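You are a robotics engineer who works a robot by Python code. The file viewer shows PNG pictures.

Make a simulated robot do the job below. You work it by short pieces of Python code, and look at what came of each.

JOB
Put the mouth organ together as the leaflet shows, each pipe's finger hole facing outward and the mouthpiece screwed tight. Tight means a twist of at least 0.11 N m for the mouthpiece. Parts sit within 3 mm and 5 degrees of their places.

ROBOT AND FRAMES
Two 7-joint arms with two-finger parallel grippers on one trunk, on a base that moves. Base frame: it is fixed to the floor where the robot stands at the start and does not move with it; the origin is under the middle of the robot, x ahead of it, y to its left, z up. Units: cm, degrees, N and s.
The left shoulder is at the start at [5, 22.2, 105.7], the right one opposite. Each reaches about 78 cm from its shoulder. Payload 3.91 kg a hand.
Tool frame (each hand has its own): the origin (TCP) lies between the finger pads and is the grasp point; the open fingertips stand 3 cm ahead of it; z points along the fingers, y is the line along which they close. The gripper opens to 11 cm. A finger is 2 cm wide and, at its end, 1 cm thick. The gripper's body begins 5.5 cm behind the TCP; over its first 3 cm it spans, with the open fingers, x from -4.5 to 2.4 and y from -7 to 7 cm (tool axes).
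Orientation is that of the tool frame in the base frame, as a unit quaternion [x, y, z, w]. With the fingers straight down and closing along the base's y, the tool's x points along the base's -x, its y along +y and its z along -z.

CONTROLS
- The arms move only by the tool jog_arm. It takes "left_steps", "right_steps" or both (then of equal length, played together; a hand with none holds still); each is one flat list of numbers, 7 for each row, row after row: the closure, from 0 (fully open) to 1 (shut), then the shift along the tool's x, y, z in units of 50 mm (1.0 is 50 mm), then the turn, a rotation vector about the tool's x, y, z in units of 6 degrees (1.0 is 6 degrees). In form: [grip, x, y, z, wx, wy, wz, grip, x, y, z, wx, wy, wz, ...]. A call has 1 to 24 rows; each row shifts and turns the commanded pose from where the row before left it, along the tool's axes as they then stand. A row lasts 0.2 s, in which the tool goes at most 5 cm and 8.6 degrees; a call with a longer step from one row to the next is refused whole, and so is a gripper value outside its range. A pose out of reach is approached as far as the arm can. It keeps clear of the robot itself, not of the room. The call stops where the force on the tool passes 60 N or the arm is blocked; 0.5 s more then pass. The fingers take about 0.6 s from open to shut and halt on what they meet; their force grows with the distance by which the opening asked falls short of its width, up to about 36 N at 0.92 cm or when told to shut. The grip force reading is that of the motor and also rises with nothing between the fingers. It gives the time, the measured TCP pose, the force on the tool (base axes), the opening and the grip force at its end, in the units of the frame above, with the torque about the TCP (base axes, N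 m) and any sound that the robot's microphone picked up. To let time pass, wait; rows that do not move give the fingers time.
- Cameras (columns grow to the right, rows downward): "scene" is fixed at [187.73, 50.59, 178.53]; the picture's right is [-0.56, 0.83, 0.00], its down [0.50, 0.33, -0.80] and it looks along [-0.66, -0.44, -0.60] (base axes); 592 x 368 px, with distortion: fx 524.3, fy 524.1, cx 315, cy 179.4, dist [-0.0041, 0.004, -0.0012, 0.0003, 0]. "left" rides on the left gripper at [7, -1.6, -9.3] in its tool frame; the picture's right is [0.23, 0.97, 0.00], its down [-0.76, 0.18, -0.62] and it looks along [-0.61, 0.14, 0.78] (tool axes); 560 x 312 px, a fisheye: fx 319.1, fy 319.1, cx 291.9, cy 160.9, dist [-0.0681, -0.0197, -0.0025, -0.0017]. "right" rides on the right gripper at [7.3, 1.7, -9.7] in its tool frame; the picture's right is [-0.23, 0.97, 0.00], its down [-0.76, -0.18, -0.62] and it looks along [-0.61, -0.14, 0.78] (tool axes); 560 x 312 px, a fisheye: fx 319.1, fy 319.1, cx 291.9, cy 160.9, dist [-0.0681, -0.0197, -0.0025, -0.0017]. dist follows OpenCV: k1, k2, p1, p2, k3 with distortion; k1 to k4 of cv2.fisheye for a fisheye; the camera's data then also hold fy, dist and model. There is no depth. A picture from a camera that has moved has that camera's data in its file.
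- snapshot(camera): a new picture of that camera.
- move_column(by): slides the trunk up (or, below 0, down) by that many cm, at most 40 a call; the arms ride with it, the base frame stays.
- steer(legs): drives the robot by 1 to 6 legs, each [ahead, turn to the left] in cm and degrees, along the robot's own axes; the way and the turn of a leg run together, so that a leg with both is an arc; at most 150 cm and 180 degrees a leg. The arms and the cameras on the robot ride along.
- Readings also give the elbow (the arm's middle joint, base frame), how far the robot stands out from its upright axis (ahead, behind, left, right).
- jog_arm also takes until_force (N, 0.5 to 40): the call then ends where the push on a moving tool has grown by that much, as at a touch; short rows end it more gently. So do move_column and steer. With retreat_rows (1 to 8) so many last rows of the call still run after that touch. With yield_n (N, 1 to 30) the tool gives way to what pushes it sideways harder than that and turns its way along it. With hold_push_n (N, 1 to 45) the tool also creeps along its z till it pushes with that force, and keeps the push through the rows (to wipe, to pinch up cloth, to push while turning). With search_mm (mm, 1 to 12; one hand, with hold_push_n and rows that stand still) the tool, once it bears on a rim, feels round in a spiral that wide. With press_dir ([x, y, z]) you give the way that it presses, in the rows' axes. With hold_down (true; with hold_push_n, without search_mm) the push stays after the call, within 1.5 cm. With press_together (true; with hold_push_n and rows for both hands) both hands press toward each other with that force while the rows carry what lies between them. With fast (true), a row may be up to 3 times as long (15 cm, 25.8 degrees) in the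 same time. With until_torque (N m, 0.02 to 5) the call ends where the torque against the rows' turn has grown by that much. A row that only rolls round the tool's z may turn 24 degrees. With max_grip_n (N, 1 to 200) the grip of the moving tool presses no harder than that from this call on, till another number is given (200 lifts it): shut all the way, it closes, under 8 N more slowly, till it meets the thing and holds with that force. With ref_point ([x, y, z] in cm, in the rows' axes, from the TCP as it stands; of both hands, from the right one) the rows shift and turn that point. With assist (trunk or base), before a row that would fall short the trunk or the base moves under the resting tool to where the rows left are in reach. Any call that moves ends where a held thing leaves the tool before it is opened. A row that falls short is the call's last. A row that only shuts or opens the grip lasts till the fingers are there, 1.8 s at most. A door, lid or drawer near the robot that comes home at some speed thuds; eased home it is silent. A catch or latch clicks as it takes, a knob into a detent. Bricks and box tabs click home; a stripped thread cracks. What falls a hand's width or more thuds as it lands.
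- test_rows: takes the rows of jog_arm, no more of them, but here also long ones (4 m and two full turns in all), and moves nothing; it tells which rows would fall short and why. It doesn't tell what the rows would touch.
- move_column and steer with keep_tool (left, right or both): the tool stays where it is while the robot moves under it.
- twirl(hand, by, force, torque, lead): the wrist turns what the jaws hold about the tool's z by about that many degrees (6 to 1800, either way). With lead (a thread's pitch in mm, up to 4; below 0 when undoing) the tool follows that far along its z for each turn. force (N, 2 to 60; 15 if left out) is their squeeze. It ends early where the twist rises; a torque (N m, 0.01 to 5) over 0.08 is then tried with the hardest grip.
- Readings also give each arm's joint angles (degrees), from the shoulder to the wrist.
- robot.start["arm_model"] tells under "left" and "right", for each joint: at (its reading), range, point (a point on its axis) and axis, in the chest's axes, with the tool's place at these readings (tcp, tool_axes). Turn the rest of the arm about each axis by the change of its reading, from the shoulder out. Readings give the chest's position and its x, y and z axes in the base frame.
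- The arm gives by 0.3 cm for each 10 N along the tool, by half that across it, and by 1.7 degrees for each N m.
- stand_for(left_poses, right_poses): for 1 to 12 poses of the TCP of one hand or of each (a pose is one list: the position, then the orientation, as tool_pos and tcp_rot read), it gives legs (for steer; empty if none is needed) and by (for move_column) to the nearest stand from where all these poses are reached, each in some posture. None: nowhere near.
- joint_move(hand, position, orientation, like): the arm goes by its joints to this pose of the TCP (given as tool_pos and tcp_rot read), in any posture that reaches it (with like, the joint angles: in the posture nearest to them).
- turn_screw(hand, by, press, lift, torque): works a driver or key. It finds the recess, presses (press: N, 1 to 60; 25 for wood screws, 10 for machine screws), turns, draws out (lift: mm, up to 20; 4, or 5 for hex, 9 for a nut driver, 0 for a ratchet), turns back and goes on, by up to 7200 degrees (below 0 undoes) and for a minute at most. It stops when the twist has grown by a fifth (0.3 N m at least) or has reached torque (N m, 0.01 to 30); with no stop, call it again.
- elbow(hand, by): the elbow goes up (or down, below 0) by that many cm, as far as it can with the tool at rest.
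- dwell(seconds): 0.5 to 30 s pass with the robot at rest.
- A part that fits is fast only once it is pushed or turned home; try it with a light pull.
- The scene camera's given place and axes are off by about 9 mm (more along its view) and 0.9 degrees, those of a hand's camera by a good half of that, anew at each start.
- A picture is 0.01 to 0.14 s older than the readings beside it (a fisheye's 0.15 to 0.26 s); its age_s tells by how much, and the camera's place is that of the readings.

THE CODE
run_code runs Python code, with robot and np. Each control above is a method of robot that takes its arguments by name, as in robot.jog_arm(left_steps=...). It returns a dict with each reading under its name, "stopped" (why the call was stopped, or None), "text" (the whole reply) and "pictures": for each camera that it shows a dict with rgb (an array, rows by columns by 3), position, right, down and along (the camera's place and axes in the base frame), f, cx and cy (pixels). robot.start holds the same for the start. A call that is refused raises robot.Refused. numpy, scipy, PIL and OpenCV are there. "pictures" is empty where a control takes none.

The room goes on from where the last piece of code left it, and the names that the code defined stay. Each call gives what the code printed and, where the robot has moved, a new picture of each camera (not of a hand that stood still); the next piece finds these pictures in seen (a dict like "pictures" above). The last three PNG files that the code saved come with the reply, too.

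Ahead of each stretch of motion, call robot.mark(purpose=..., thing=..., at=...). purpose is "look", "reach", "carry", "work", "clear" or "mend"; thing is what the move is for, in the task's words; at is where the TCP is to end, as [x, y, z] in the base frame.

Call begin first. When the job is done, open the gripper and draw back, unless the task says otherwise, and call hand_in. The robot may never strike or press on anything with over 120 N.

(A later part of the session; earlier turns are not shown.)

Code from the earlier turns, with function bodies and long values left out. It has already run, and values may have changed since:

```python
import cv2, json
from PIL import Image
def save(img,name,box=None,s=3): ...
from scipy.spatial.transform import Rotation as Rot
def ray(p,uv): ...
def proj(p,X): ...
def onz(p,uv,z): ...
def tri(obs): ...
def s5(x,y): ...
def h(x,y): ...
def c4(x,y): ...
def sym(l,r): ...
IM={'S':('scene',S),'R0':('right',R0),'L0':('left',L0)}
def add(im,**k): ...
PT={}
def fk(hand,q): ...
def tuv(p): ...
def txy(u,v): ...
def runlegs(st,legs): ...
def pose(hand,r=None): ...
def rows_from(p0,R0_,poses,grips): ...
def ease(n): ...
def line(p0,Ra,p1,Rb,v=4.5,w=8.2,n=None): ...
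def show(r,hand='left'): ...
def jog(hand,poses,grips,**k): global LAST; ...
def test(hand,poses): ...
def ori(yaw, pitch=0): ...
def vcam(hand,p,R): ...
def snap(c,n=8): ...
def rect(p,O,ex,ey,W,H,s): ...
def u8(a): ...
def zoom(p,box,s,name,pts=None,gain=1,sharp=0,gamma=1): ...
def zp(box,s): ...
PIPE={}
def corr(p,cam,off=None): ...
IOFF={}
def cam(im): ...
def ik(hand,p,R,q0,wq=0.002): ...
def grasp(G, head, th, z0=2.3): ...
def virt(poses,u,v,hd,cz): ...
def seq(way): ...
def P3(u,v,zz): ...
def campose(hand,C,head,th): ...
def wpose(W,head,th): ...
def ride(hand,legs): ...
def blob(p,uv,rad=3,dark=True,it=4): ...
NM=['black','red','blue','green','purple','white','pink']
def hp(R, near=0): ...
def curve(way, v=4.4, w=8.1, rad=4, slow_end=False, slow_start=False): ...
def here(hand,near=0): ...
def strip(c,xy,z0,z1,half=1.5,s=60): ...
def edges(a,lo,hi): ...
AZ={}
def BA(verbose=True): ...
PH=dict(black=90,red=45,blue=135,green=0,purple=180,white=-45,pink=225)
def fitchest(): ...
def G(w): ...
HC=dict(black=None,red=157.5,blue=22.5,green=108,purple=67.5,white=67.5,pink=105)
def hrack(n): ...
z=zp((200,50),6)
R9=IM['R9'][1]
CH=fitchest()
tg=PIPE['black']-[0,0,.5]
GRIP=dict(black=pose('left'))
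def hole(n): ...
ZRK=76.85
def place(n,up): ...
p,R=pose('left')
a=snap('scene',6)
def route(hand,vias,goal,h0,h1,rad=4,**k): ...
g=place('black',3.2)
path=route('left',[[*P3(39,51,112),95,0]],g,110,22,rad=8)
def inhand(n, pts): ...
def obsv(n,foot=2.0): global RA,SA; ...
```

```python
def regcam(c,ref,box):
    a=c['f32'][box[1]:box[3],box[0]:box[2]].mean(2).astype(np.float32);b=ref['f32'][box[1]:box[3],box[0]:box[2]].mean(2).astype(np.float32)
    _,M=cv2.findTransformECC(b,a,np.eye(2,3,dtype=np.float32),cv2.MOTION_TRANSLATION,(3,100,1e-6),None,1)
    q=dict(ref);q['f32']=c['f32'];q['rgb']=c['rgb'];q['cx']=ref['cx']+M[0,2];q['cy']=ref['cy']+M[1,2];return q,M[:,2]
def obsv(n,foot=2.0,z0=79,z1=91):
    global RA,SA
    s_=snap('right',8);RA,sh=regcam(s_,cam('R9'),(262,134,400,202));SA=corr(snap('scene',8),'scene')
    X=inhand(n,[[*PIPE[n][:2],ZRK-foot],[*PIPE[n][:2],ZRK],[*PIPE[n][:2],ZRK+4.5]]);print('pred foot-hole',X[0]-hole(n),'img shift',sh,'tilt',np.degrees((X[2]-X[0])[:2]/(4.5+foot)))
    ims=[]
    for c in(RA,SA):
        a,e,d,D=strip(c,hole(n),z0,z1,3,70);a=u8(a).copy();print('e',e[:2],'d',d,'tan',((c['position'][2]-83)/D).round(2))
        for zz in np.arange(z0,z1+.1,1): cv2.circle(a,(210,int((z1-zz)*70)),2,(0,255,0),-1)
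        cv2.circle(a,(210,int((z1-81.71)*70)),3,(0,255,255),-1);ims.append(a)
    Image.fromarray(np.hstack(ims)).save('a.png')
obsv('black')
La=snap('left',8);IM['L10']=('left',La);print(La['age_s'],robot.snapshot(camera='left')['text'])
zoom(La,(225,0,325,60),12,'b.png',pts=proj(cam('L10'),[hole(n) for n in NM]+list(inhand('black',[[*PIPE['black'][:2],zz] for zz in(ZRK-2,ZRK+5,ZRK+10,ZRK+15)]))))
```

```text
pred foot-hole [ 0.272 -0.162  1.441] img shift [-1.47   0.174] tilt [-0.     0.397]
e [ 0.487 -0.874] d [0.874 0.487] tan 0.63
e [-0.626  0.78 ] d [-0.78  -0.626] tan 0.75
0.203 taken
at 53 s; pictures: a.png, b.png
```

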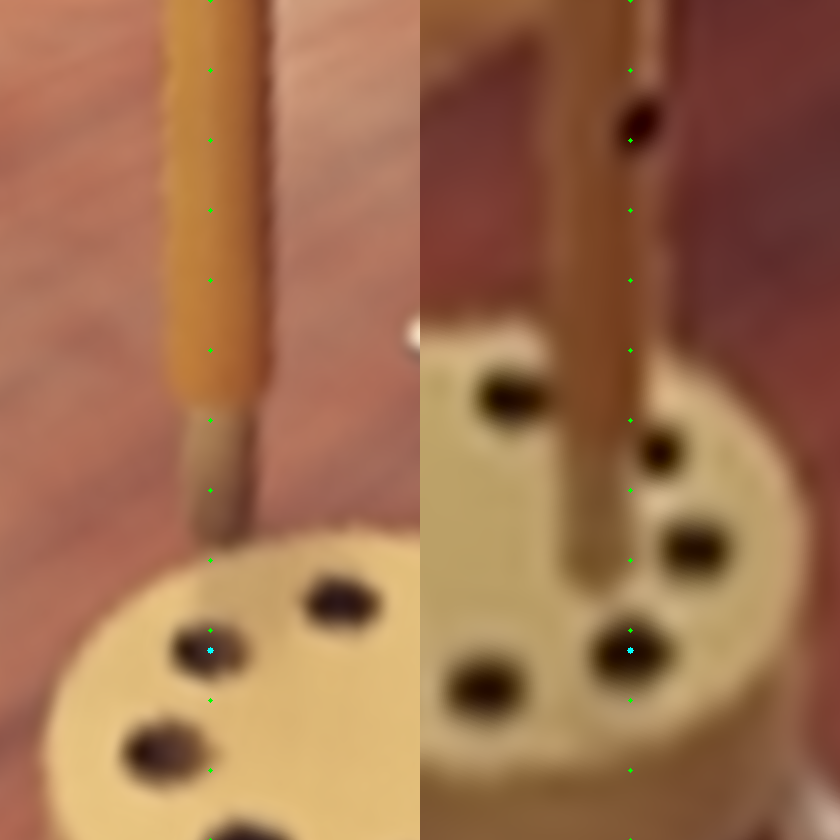

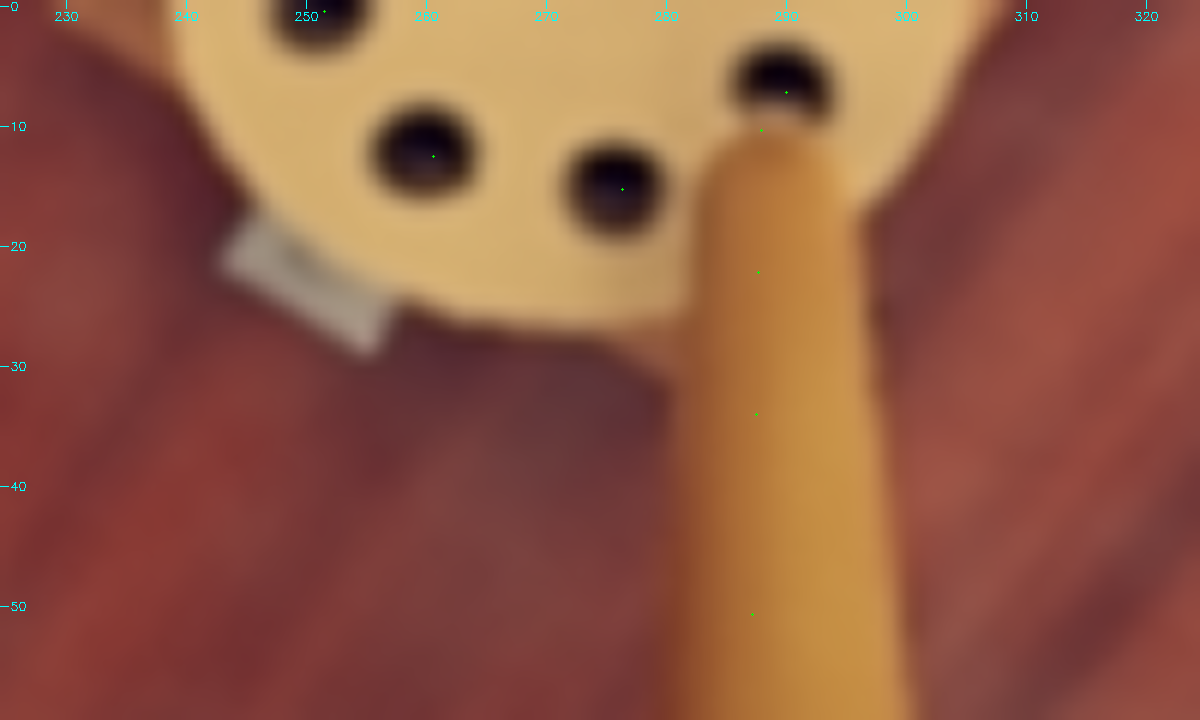

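```python
def rel(d,v=1.5,n=None,grip=1,hand='left',rot=None,**k):
    p,R=pose(hand);return jog(hand,line(p,R,p+np.array(d),R if rot is None else rot*R,v=v,n=n),grip,**k)
r=rel([-.44,-.03,-1.05],n=2)
obsv('black')
La=snap('left',8);IM['L10']=('left',La)
zoom(La,(225,0,325,60),12,'b.png',pts=proj(cam('L10'),[hole(n) for n in NM]+list(inhand('black',[[*PIPE['black'][:2],zz] for zz in(ZRK-2,ZRK+5,ZRK+10,ZRK+15)]))))
```

```text
t 54.2 stop None | tool_pos=[87.44, -28.52, 112.05] tcp_rot=[-0.111, 0.994, -0.001, 0.002] ft_force=[-0.4, -0.2, -0.1] ft_torque=[-0.01, -0.05, -0.02] grip_width=1.45 grip_force=35.7 joint angles=[88.9, 64.0, -69.8, 64.7, -99.0, 106.8, -117.8] elbow=[67.92, -8.56, 122.76]
   > left joints allow a turn about the tool's z of: [50.0, -290.0]
   > stops so far: 2
pred foot-hole [-0.185  0.064  0.391] img shift [-1.207  0.158] tilt [-0.102  0.271]
e [ 0.487 -0.874] d [0.874 0.487] tan 0.63
e [-0.626  0.78 ] d [-0.78  -0.626] tan 0.75
at 54 s; pictures: scene, left, a.png, b.png
```

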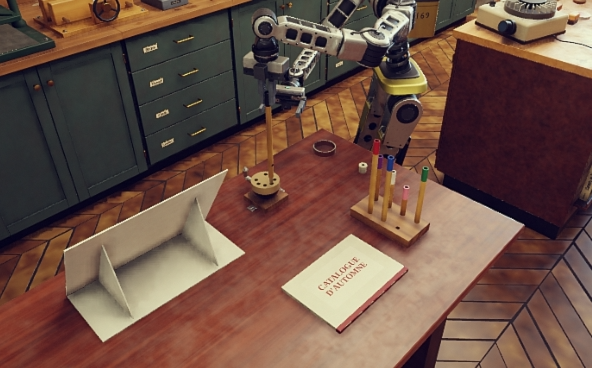

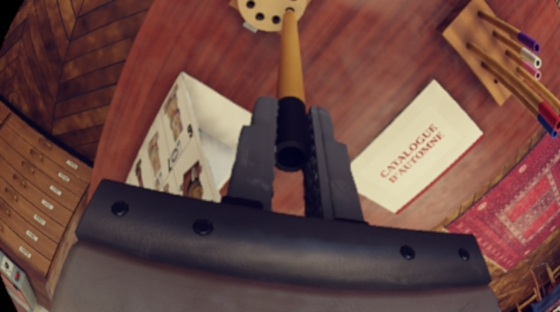

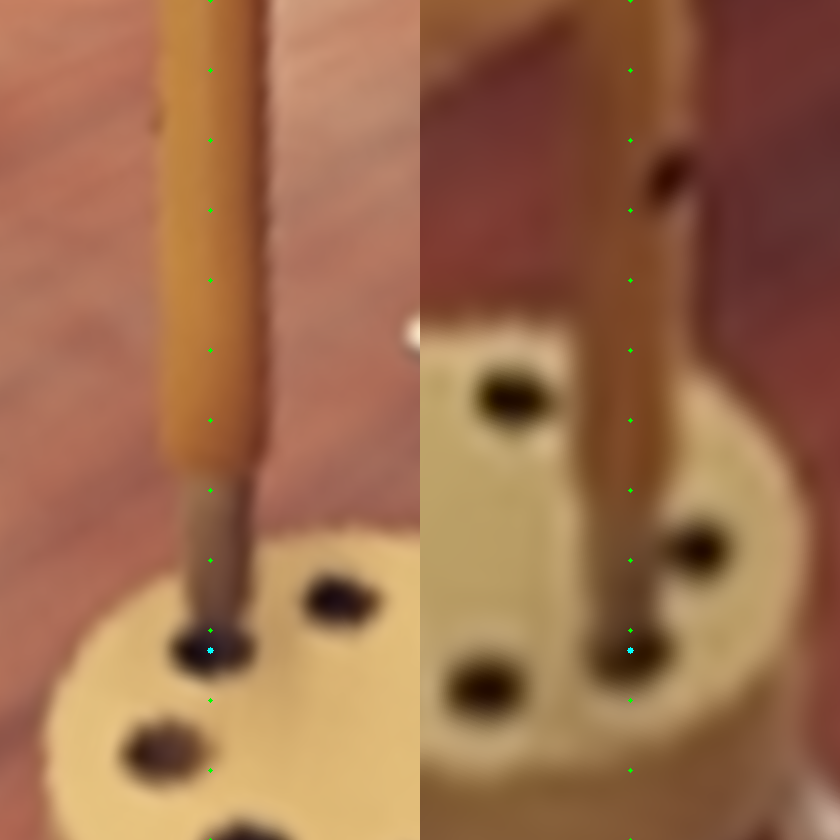

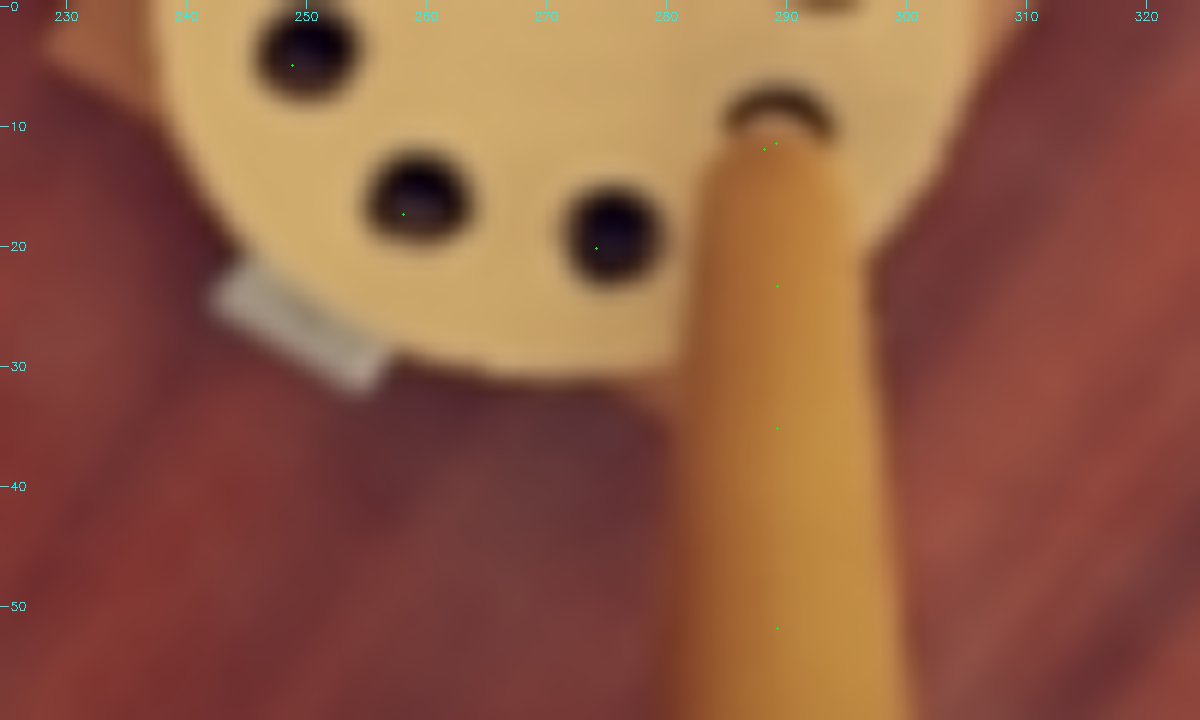

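```python
def down(dz,step,F,dxy=(0,0),grip=1):
    p,R=pose('left');n=int(np.ceil(abs(dz)/step))
    return jog('left',[(p+[dxy[0],dxy[1],-dz*(i+1)/n],R) for i in range(n)],grip,until_force=F)
robot.mark(purpose='work',thing='black pipe',at=[float(x) for x in place('black',0)[0]])
r=down(2.9,.25,12,(-.06,0))
obsv('black')
```

```text
t 56.8 stop None | tool_pos=[87.34, -28.64, 109.36] tcp_rot=[-0.111, 0.994, -0.001, 0.002] ft_force=[0.6, 1.4, 4.6] ft_torque=[0.09, 0.02, -0.05] grip_width=1.45 grip_force=36.3 joint angles=[85.3, 65.2, -70.2, 66.4, -98.2, 103.1, -117.0] elbow=[67.59, -8.06, 122.08]
   > left joints allow a turn about the tool's z of: [50.0, -290.0]
   > stops so far: 2
pred foot-hole [-0.285 -0.056 -2.299] img shift [-1.201  0.162] tilt [-0.102  0.271]
e [ 0.487 -0.874] d [0.874 0.487] tan 0.63
e [-0.626  0.78 ] d [-0.78  -0.626] tan 0.75
at 57 s; pictures: scene, left, a.png
```

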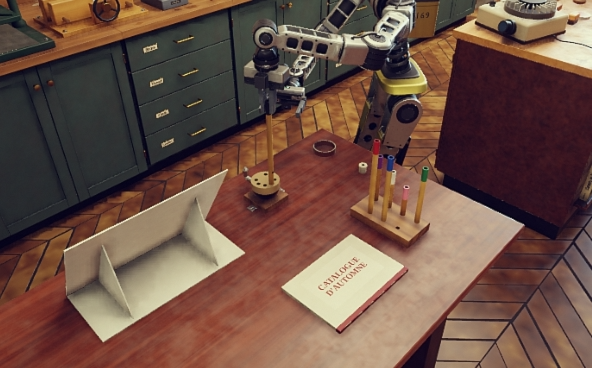

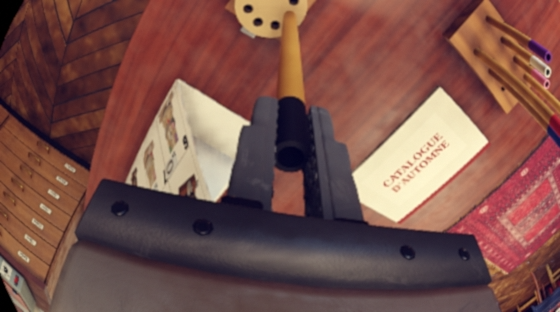

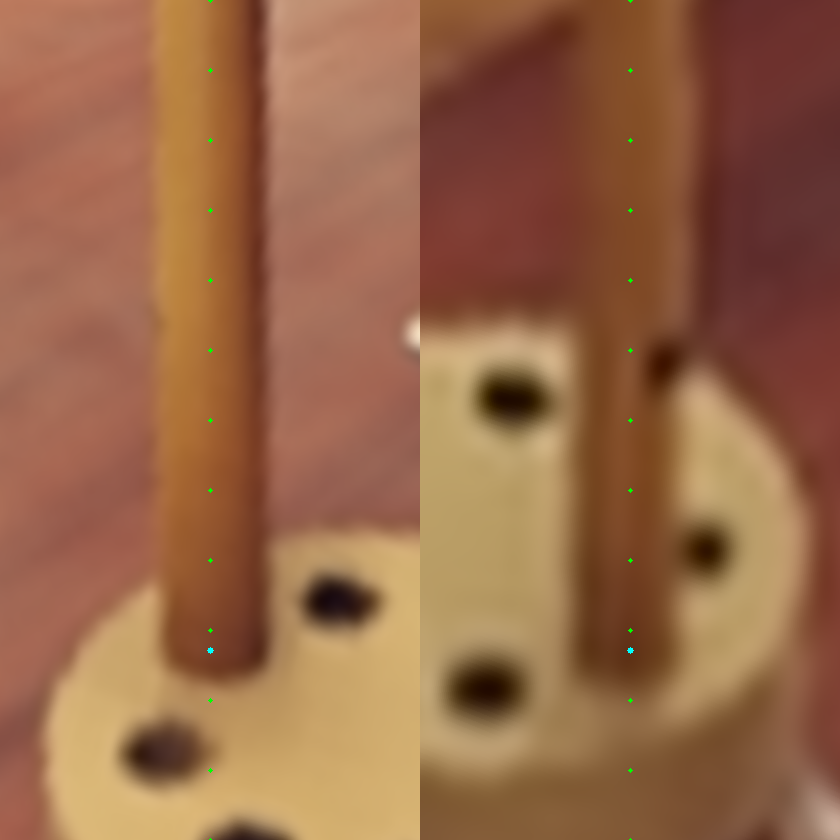

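```python
r=down(1.0,.1,14)
obsv('black')
```

```text
t 59.2 stop stopped in row 9 (left hand): the force on the tool changed by as much as was asked; the commanded pose now lies on the row's line, as far along as the tool got | tool_pos=[87.37, -28.65, 109.35] tcp_rot=[-0.111, 0.994, -0.002, 0.002] ft_force=[-0.2, 0.6, 3.2] ft_torque=[-0.08, 0.03, -0.02] grip_width=1.45 grip_force=36.2 joint angles=[85.3, 65.2, -70.1, 66.4, -98.2, 103.1, -117.1] elbow=[67.99, -8.26, 121.89]
   > left joints allow a turn about the tool's z of: [50.0, -290.0]
   > stops so far: 2
   > stopped in row 9 (left hand): the force on the tool changed by as much as was asked; the commanded pose now lies on the row's line, as far along as the tool got
pred foot-hole [-0.248 -0.126 -2.309] img shift [-1.403  0.173] tilt [-0.114  0.385]
e [ 0.487 -0.874] d [0.874 0.487] tan 0.63
e [-0.626  0.78 ] d [-0.78  -0.626] tan 0.75
at 59 s; pictures: scene, a.png
```

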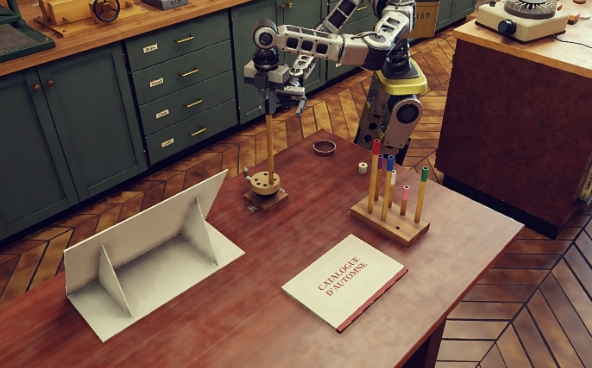

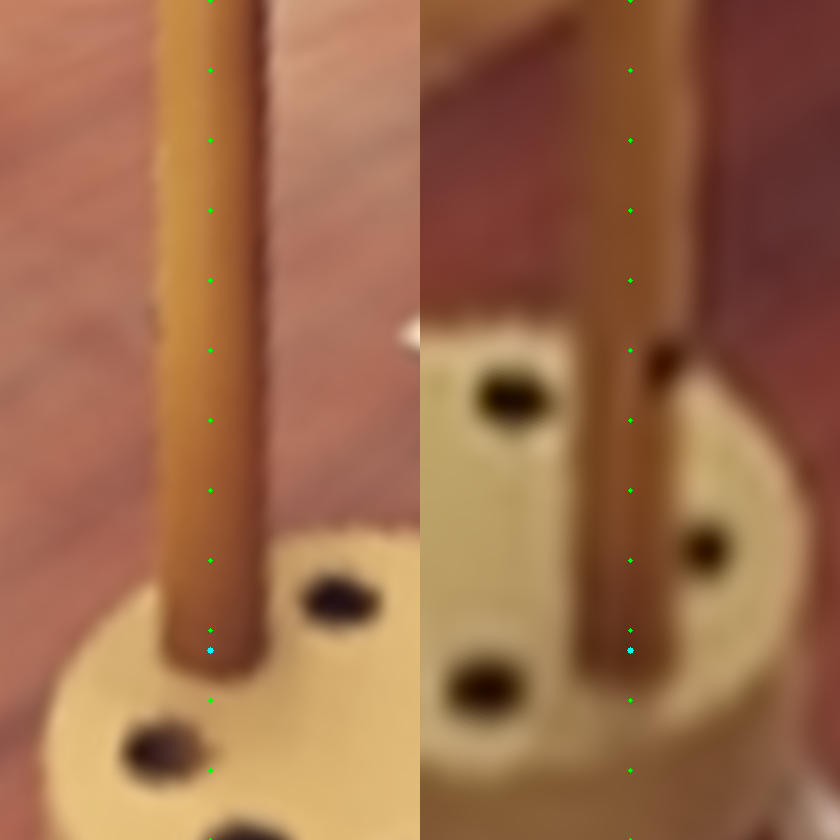

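```python
def pull(dz=.4):
    p,R=pose('left')
    return jog('left',[(p+[0,0,dz*s],R) for s in(.35,.7,1,1,1)],1)
r=pull(.42)
obsv('black')
```

```text
t 60.2 stop None | tool_pos=[87.41, -28.55, 109.78] tcp_rot=[-0.111, 0.994, -0.002, 0.001] ft_force=[-0.1, -0.6, -0.1] ft_torque=[0.0, 0.03, 0.02] grip_width=1.45 grip_force=36.1 joint angles=[85.7, 65.0, -70.0, 66.2, -98.4, 103.7, -117.2] elbow=[67.77, -8.6, 122.04]
   > left joints allow a turn about the tool's z of: [50.0, -290.0]
   > stops so far: 2
pred foot-hole [-0.268 -0.033 -1.879] img shift [-1.238  0.274] tilt [-0.001  0.397]
e [ 0.487 -0.874] d [0.874 0.487] tan 0.63
e [-0.626  0.78 ] d [-0.78  -0.626] tan 0.75
at 60 s; pictures: scene, left, a.png
```

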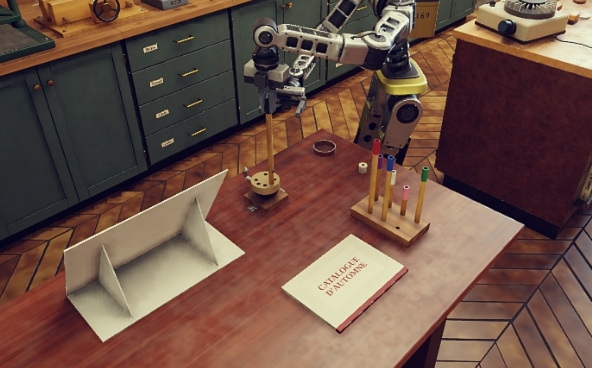

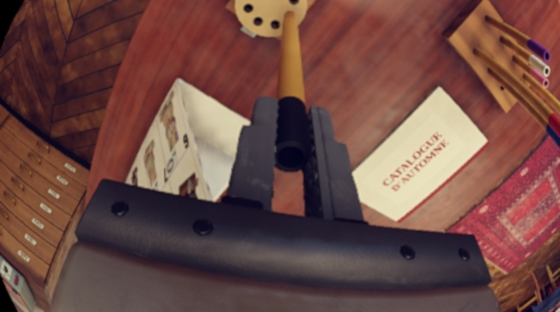

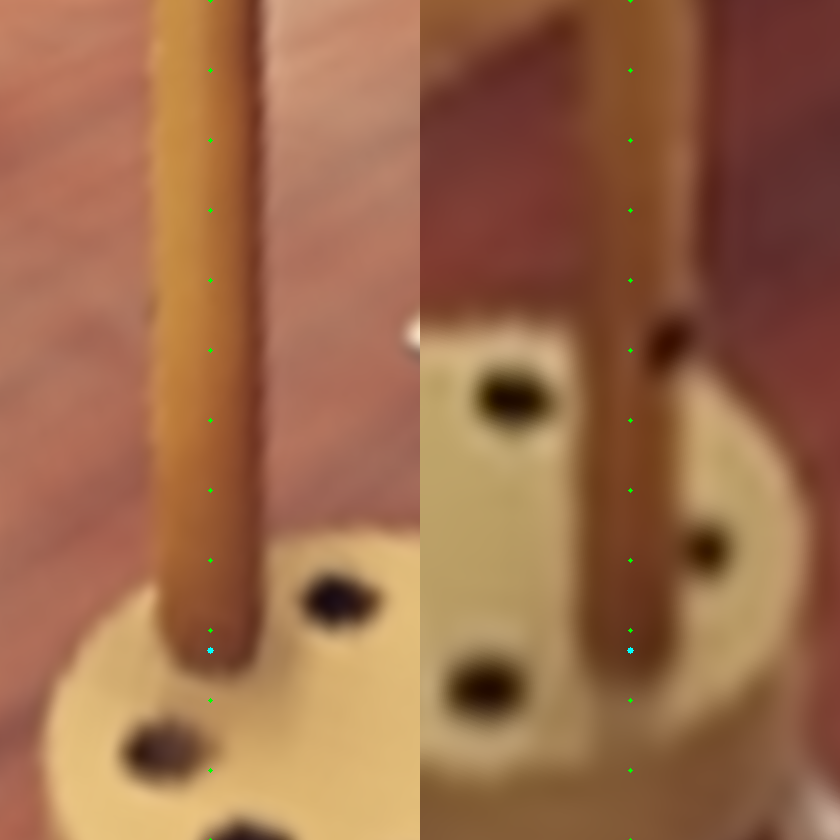

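```python
robot.mark(purpose='work',thing='black pipe',at=[87.4,-28.6,109.35])
r=rel([0,0,2.0],n=3)
r=down(2.9,.25,3)
obsv('black')
```

```text
t 61.2 stop None | tool_pos=[87.46, -28.62, 111.76] tcp_rot=[-0.111, 0.994, -0.002, 0.001] ft_force=[0.4, 0.1, -0.5] ft_torque=[0.0, 0.06, 0.02] grip_width=1.45 grip_force=35.8 joint angles=[88.2, 64.2, -69.4, 65.0, -99.0, 106.5, -117.6] elbow=[67.99, -8.91, 122.84]
   > left joints allow a turn about the tool's z of: [50.0, -290.0]
   > stops so far: 2
t 64.1 stop stopped in row 12 (left hand): the force on the tool changed by as much as was asked; the commanded pose now lies on the row's line, as far along as the tool got | tool_pos=[87.33, -28.6, 109.54] tcp_rot=[-0.111, 0.994, -0.001, 0.002] ft_force=[0.9, 0.1, 0.7] ft_torque=[0.03, 0.01, 0.03] grip_width=1.45 grip_force=35.3 joint angles=[85.1, 65.2, -69.8, 66.5, -98.4, 103.3, -117.0] elbow=[67.77, -8.23, 121.78]
   > left joints allow a turn about the tool's z of: [50.0, -290.0]
   > stops so far: 2
   > stopped in row 12 (left hand): the force on the tool changed by as much as was asked; the commanded pose now lies on the row's line, as far along as the tool got
pred foot-hole [-0.295 -0.016 -2.119] img shift [-1.232 -0.061] tilt [-0.102  0.271]
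e [ 0.487 -0.874] d [0.874 0.487] tan 0.63
e [-0.626  0.78 ] d [-0.78  -0.626] tan 0.75
at 64 s; pictures: scene, left, a.png
```

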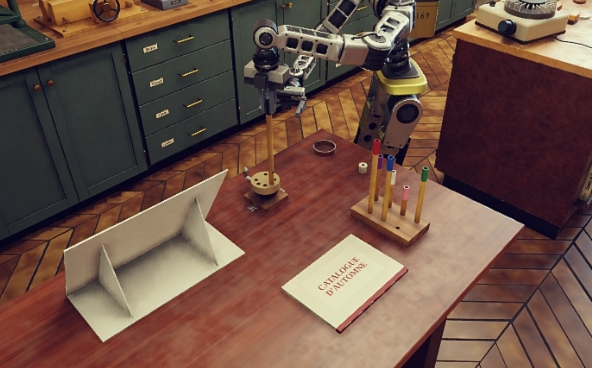

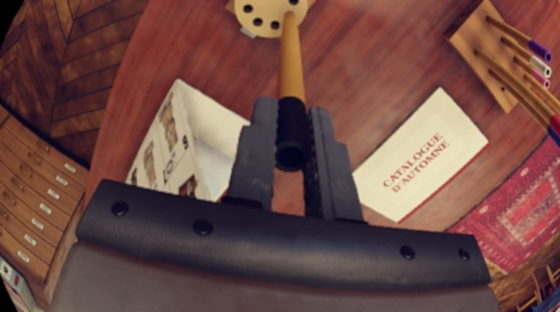

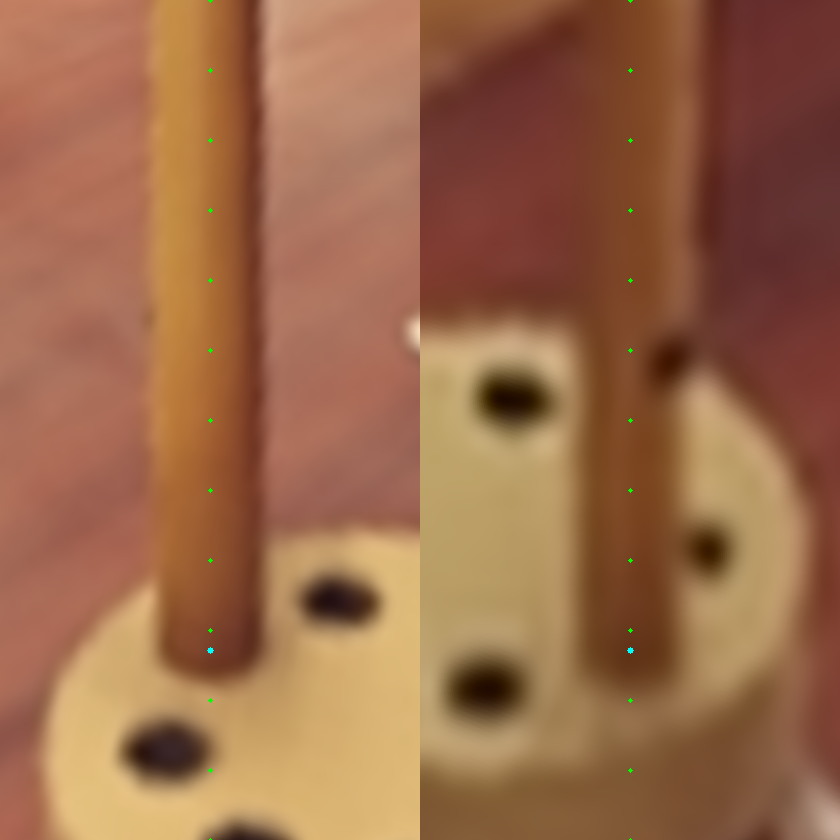

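```python
p,R=pose('left')
r=jog('left',[(p-[0,0,1.3*s],R) for s in(.25,.5,.75,1,1,1,1)],1)
obsv('black')
p,R=pose('left')
r=jog('left',[(p+[0,0,1.1*s],R) for s in(.4,.8,1,1,1,1)],1)
```

```text
t 65.6 stop None | tool_pos=[87.22, -28.66, 109.4] tcp_rot=[-0.111, 0.994, -0.004, 0.004] ft_force=[0.2, 1.2, 23.7] ft_torque=[0.25, 0.11, 0.02] grip_width=1.45 grip_force=35.9 joint angles=[84.7, 65.1, -69.6, 66.4, -98.5, 102.9, -117.1] elbow=[67.74, -8.28, 121.86]
   > left joints allow a turn about the tool's z of: [50.0, -290.0]
   > stops so far: 2
pred foot-hole [-0.266 -0.242 -2.257] img shift [-0.526  0.184] tilt [-0.368  0.587]
e [ 0.487 -0.874] d [0.874 0.487] tan 0.63
e [-0.626  0.78 ] d [-0.78  -0.626] tan 0.75
t 66.9 stop None | tool_pos=[87.31, -28.61, 109.55] tcp_rot=[-0.111, 0.994, -0.002, 0.001] ft_force=[0.0, 0.6, 2.7] ft_torque=[0.04, -0.01, 0.02] grip_width=1.45 grip_force=36.0 joint angles=[84.9, 65.1, -69.6, 66.5, -98.5, 103.3, -117.0] elbow=[67.83, -8.45, 121.93]
   > left joints allow a turn about the tool's z of: [50.0, -290.0]
   > stops so far: 2
at 67 s; pictures: scene, a.png
```

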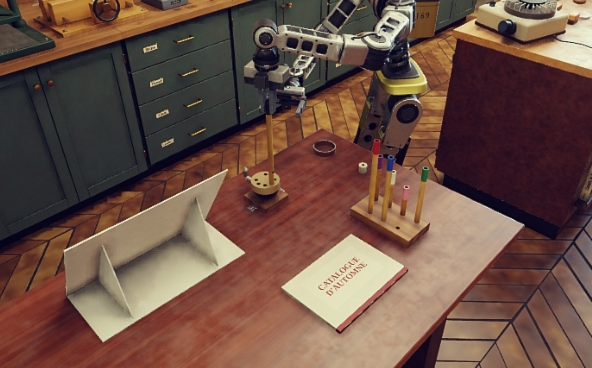

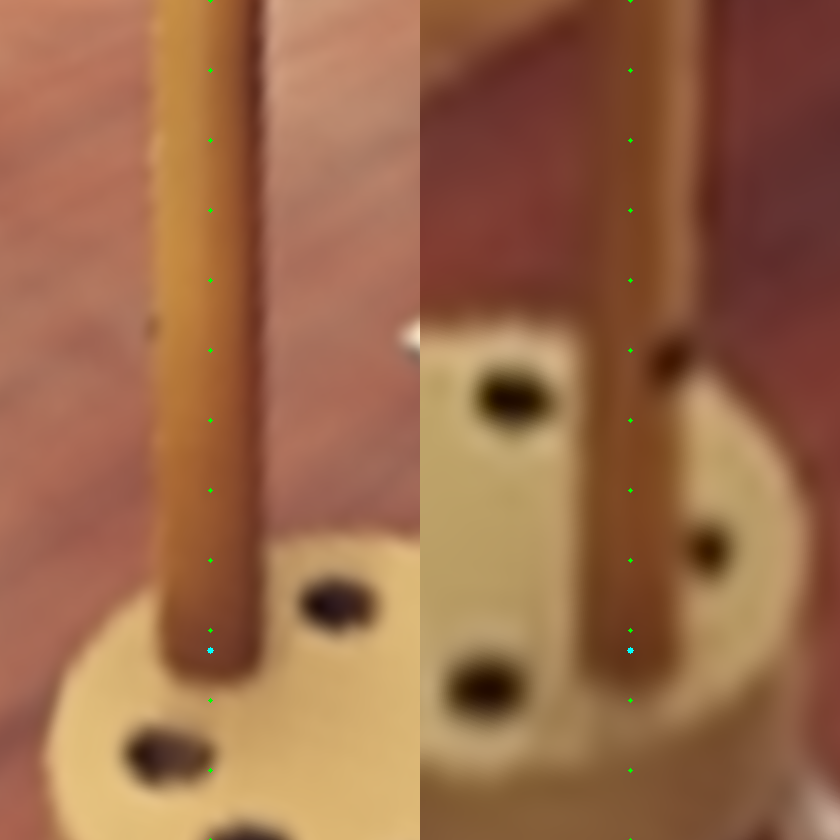

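```python
p,R=pose('left')
r=jog('left',[(p+[0,0,.28*s],R) for s in(.5,1,1,1,1,1)],1)
obsv('black')
```

```text
t 68.2 stop None | tool_pos=[87.31, -28.6, 109.55] tcp_rot=[-0.111, 0.994, -0.002, 0.001] ft_force=[0.0, 0.0, 1.0] ft_torque=[-0.01, -0.04, -0.01] grip_width=1.45 grip_force=36.6 joint angles=[85.0, 65.2, -69.6, 66.6, -98.5, 103.4, -116.9] elbow=[68.06, -8.25, 121.78]
   > left joints allow a turn about the tool's z of: [50.0, -290.0]
   > stops so far: 2
pred foot-hole [-0.368 -0.083 -2.109] img shift [-1.198  0.387] tilt [-0.001  0.397]
e [ 0.487 -0.874] d [0.874 0.487] tan 0.63
e [-0.626  0.78 ] d [-0.78  -0.626] tan 0.75
at 68 s; pictures: scene, a.png
```

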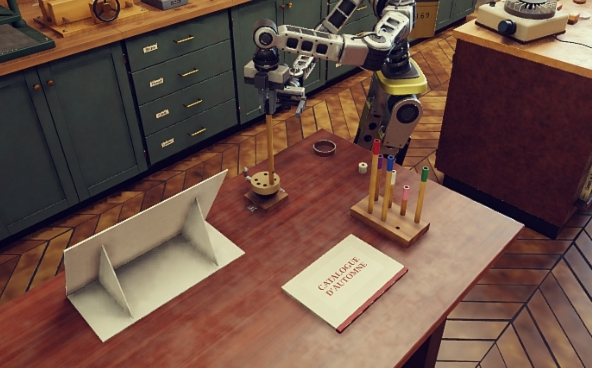

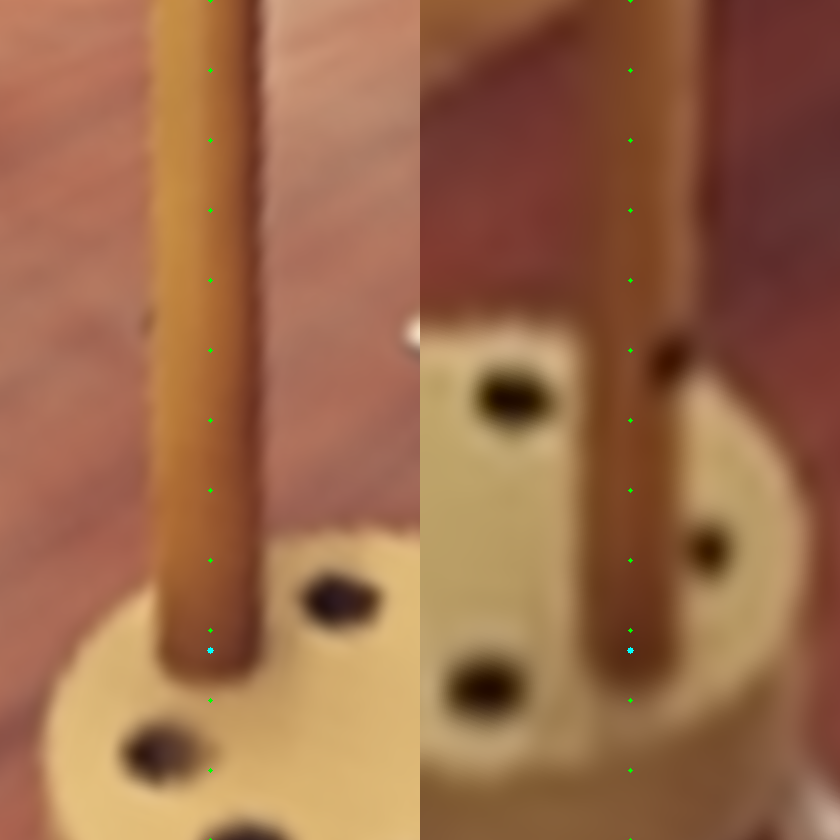

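```python
p,R=pose('left')
r=jog('left',[(p+[0,0,.25*s],R) for s in(.5,1,1,1,1,1)],1)
obsv('black')
```

```text
t 69.5 stop None | tool_pos=[87.47, -28.49, 109.84] tcp_rot=[-0.111, 0.994, -0.003, 0.001] ft_force=[0.2, -0.1, -0.3] ft_torque=[-0.06, 0.02, 0.03] grip_width=1.45 grip_force=35.6 joint angles=[85.4, 65.0, -69.5, 66.1, -98.5, 103.8, -117.3] elbow=[67.88, -8.32, 122.17]
   > left joints allow a turn about the tool's z of: [50.0, -290.0]
   > stops so far: 2
pred foot-hole [-0.201 -0.032 -1.818] img shift [-1.184  0.232] tilt [-0.013  0.511]
e [ 0.487 -0.874] d [0.874 0.487] tan 0.63
e [-0.626  0.78 ] d [-0.78  -0.626] tan 0.75
at 70 s; pictures: scene, left, a.png
```

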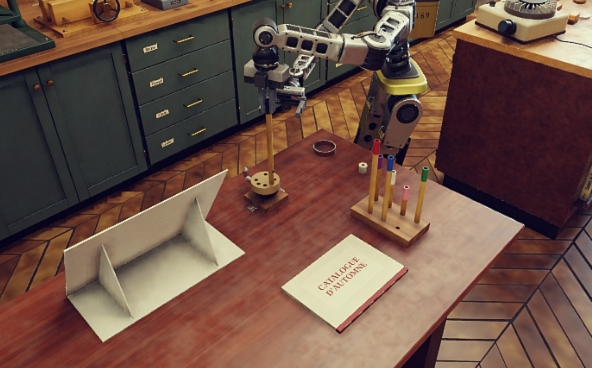

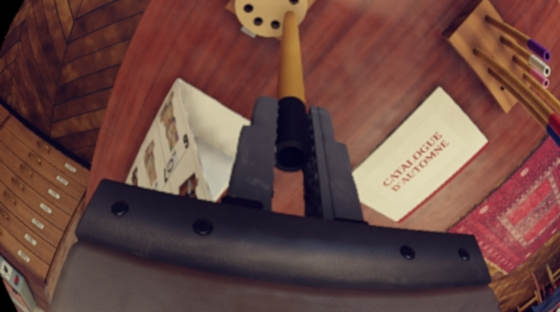

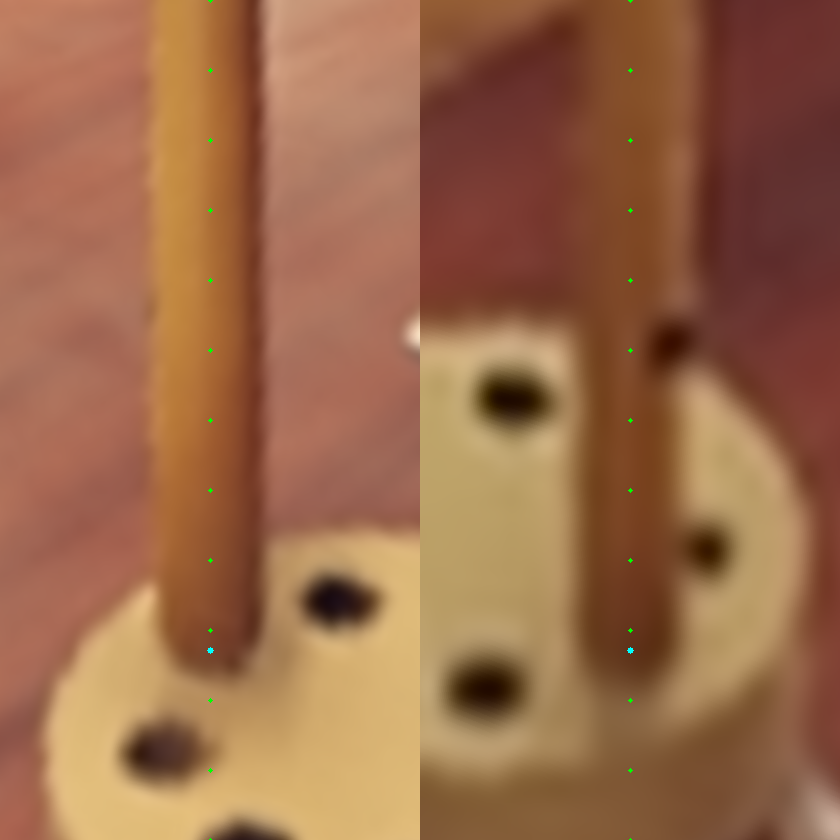

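```python
r=rel([0,0,-.5],n=2)
def jogf(hand,path,g,**k):
    rows=np.array(rows_from(*pose(hand),path,g)).reshape(-1,7)
    if np.linalg.norm(rows[:,4:],axis=1).max()*6>8.55: k['fast']=True
    return jog(hand,path,g,**k)
def fitroute(*a,maxn=24,**k):
    for w in(8.1,9,10,11,12,13,14,15,16,18):
        path=route(*a,w=w,**k)
        if len(path)<=maxn: print('rows',len(path),'w',w);return path
HC.update(red=157.5,blue=22.5)
p,R=pose('left')
robot.mark(purpose='clear',thing='black pipe',at=[float(x) for x in p+[0,0,5]])
r=jog('left',[(p,R),(p,R),(p+[0,0,1.5],R),(p+[0,0,3.5],R),(p+[0,0,5],R)],G(4))
obsv('black',z1=95)
p,R=pose('left');hr=hrack('red');g=(PIPE['red']+[0,0,4.5],ori(hr-9.9,0))
path=fitroute('left',[[*P3(37,38,113),200,0]],g,22,hr,rad=30);test('left',path)
robot.mark(purpose='reach',thing='red pipe',at=[float(x) for x in PIPE['red']-[0,0,.5]])
r=jogf('left',path,G(4))
def lookL(key,names,box=(180,0,420,220)):
    IM[key]=('left',snap('left',8));zoom(IM[key][1],box,5,'b.png',pts=proj(cam(key),[PIPE[n] for n in names]),gamma=.7)
lookL('L11',NM[1:])
```

```text
t 70.2 stop None | tool_pos=[87.31, -28.61, 109.44] tcp_rot=[-0.111, 0.994, -0.002, 0.001] ft_force=[-0.4, 0.1, 4.8] ft_torque=[0.0, 0.05, 0.02] grip_width=1.45 grip_force=36.2 joint angles=[84.9, 65.1, -69.6, 66.3, -98.5, 103.3, -117.1] elbow=[67.43, -8.46, 121.91]
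   > left joints allow a turn about the tool's z of: [50.0, -290.0]
   > stops so far: 2
t 72.3 stop None | tool_pos=[87.51, -28.65, 114.2] tcp_rot=[-0.111, 0.994, -0.003, 0.001] ft_force=[0.6, -0.5, 0.2] ft_torque=[0.01, 0.0, 0.06] grip_width=3.95 grip_force=0.1 joint angles=[91.1, 62.8, -68.3, 63.2, -100.2, 110.1, -118.3] elbow=[68.05, -9.32, 123.57]
   > left joints allow a turn about the tool's z of: [50.0, -290.0]
   > stops so far: 2
pred foot-hole [-0.161 -0.192  2.542] img shift [-1.28   0.247] tilt [-0.013  0.511]
e [ 0.487 -0.874] d [0.874 0.487] tan 0.63
e [-0.626  0.78 ] d [-0.78  -0.626] tan 0.75
rows 24 w 12
every row is in reach
t 77.6 stop None | tool_pos=[77.49, 0.23, 106.94] tcp_rot=[0.687, 0.727, 0.001, -0.002] ft_force=[0.4, -0.1, 0.8] ft_torque=[0.0, -0.01, 0.0] grip_width=3.95 grip_force=0.0 joint angles=[82.0, 118.5, -80.3, 97.5, -86.1, 92.4, 122.9] elbow=[51.9, 12.53, 124.59]
   > left joints allow a turn about the tool's z of: [290.0, -50.0]
   > stops so far: 2
at 78 s; pictures: scene, left, a.png, b.png
```

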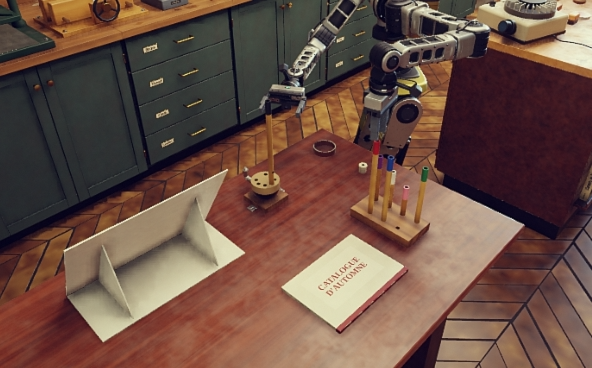

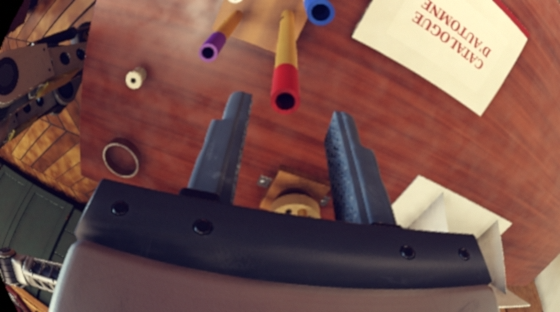

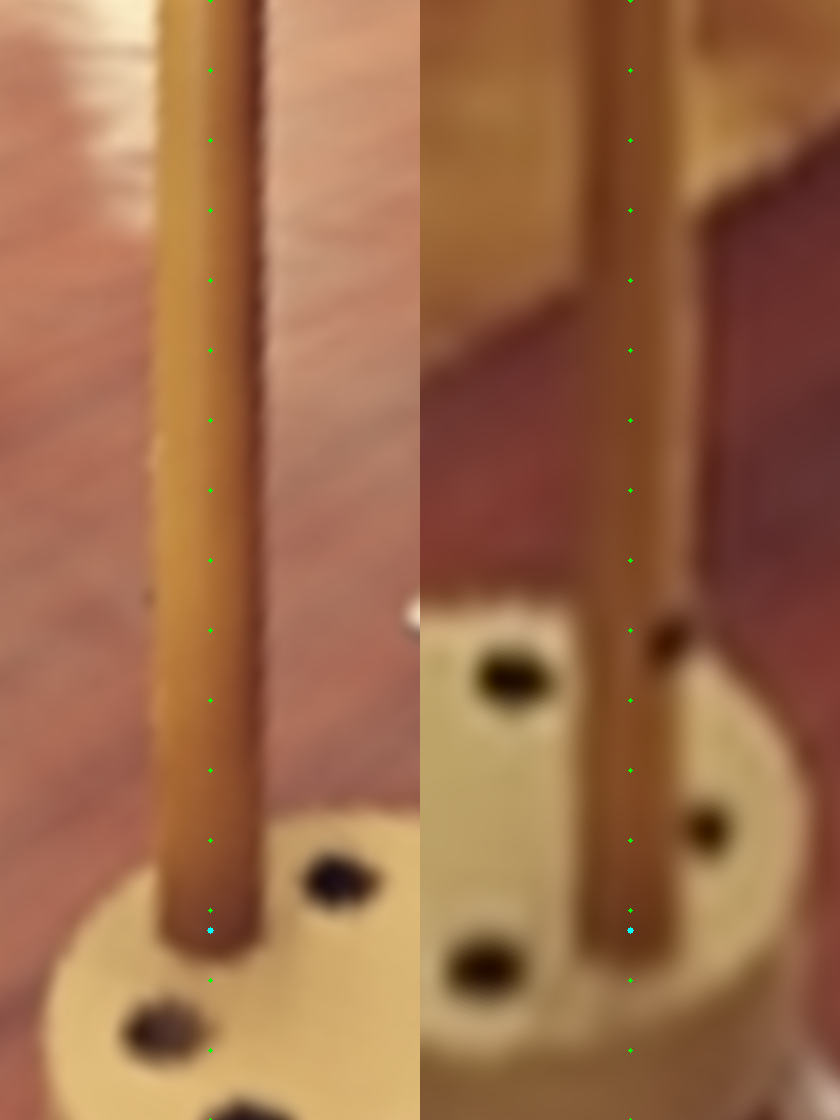

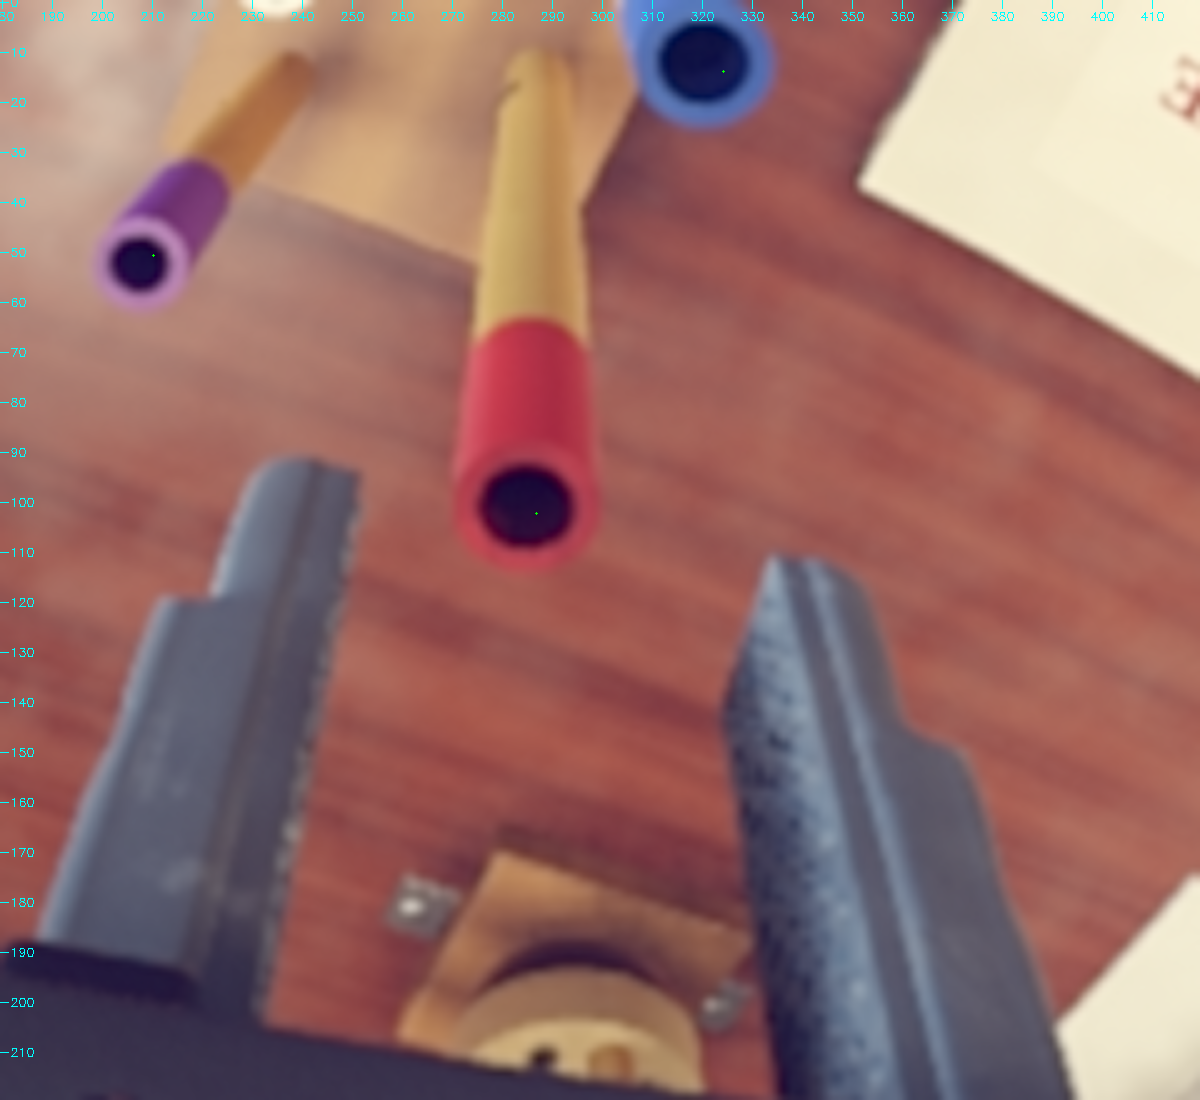

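```python
z=zp((180,0),5)
add('L11',t_red=z(526,506),t_blue=z(703,61),t_purple=z(140,264))
top=onz(cam('L11'),z(526,506),PIPE['red'][2]);print(top-PIPE['red'])
REL={}
def take(n,top,path_goal,v=2.5,g0=G(4)):
    p,R=pose('left');path=line(p,R,*path_goal,v=v)
    r=jog('left',path+[path[-1]]*2,[g0]*len(path)+[1,1])
    GRIP[n]=(path_goal[0]+PIPE[n]-top,path_goal[1]);return r
r=take('red',top,(top-[0,0,.5],ori(hr-9.9,0)))
if 1.3<r['left_grip_width']<1.6:
    p,R=pose('left');g=place('red',2.7)
    robot.mark(purpose='carry',thing='red pipe',at=[float(x) for x in place('red',0)[0]])
    zc=g[0][2]
    path=fitroute('left',[[*(p+[0,0,7]),hr,0],[*P3(51,27,zc+1),175,0],[*P3(49.5,20.3,zc+.6),158,0]],g,hr,158,rad=[3,4,2],v=3.6);test('left',path)
    print([tuple(np.r_[tuv(a),a[2]].round(1).tolist()) for a,b in path])
    r=jogf('left',path,1)
    obsv('red')
    La=snap('left',8);IM['L10']=('left',La);zoom(La,(235,0,335,60),12,'b.png')
```

```text
[-0.135  0.057  0.   ]
t 79.4 stop None | tool_pos=[77.68, 0.26, 101.43] tcp_rot=[0.688, 0.725, 0.0, -0.002] ft_force=[-0.2, 0.3, -0.3] ft_torque=[0.01, 0.07, 0.01] grip_width=1.46 grip_force=36.0 joint angles=[82.3, 118.0, -90.3, 97.7, -87.5, 82.7, 122.8] elbow=[51.57, 12.61, 123.9]
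   > left joints allow a turn about the tool's z of: [290.0, -50.0]
   > stops so far: 2
rows 20 w 8.1
every row is in reach
[(29.6, 46.3, 102.7), (29.6, 46.3, 105.3), (30.4, 45.6, 108.3), (32.0, 44.2, 108.6), (33.5, 42.7, 108.7), (35.1, 41.3, 108.9), (36.7, 39.9, 109.0), (38.3, 38.5, 109.1), (39.9, 37.0, 109.2), (41.4, 35.6, 109.4), (43.0, 34.2, 109.5), (44.6, 32.8, 109.6), (46.2, 31.3, 109.7), (47.8, 29.9, 109.9), (49.3, 28.5, 110.0), (50.3, 26.6, 110.0), (50.3, 24.0, 109.9), (49.4, 20.8, 109.7), (47.4, 19.2, 109.3), (46.3, 18.6, 109.1)]
t 83.9 stop None | tool_pos=[89.34, -30.07, 109.21] tcp_rot=[0.96, -0.28, 0.002, 0.0] ft_force=[0.1, 0.2, 0.1] ft_torque=[-0.04, -0.01, -0.01] grip_width=1.46 grip_force=36.2 joint angles=[85.9, 59.9, -69.9, 57.7, -100.9, 102.7, 13.9] elbow=[68.25, -10.8, 121.93]
   > left joints allow a turn about the tool's z of: [180.0, -160.0]
   > stops so far: 2
pred foot-hole [ 0.01  -0.154  0.801] img shift [-1.178  0.236] tilt [-0.22   0.064]
e [ 0.438 -0.899] d [0.899 0.438] tan 0.61
e [-0.638  0.77 ] d [-0.77  -0.638] tan 0.75
at 84 s; pictures: scene, left, a.png, b.png
```

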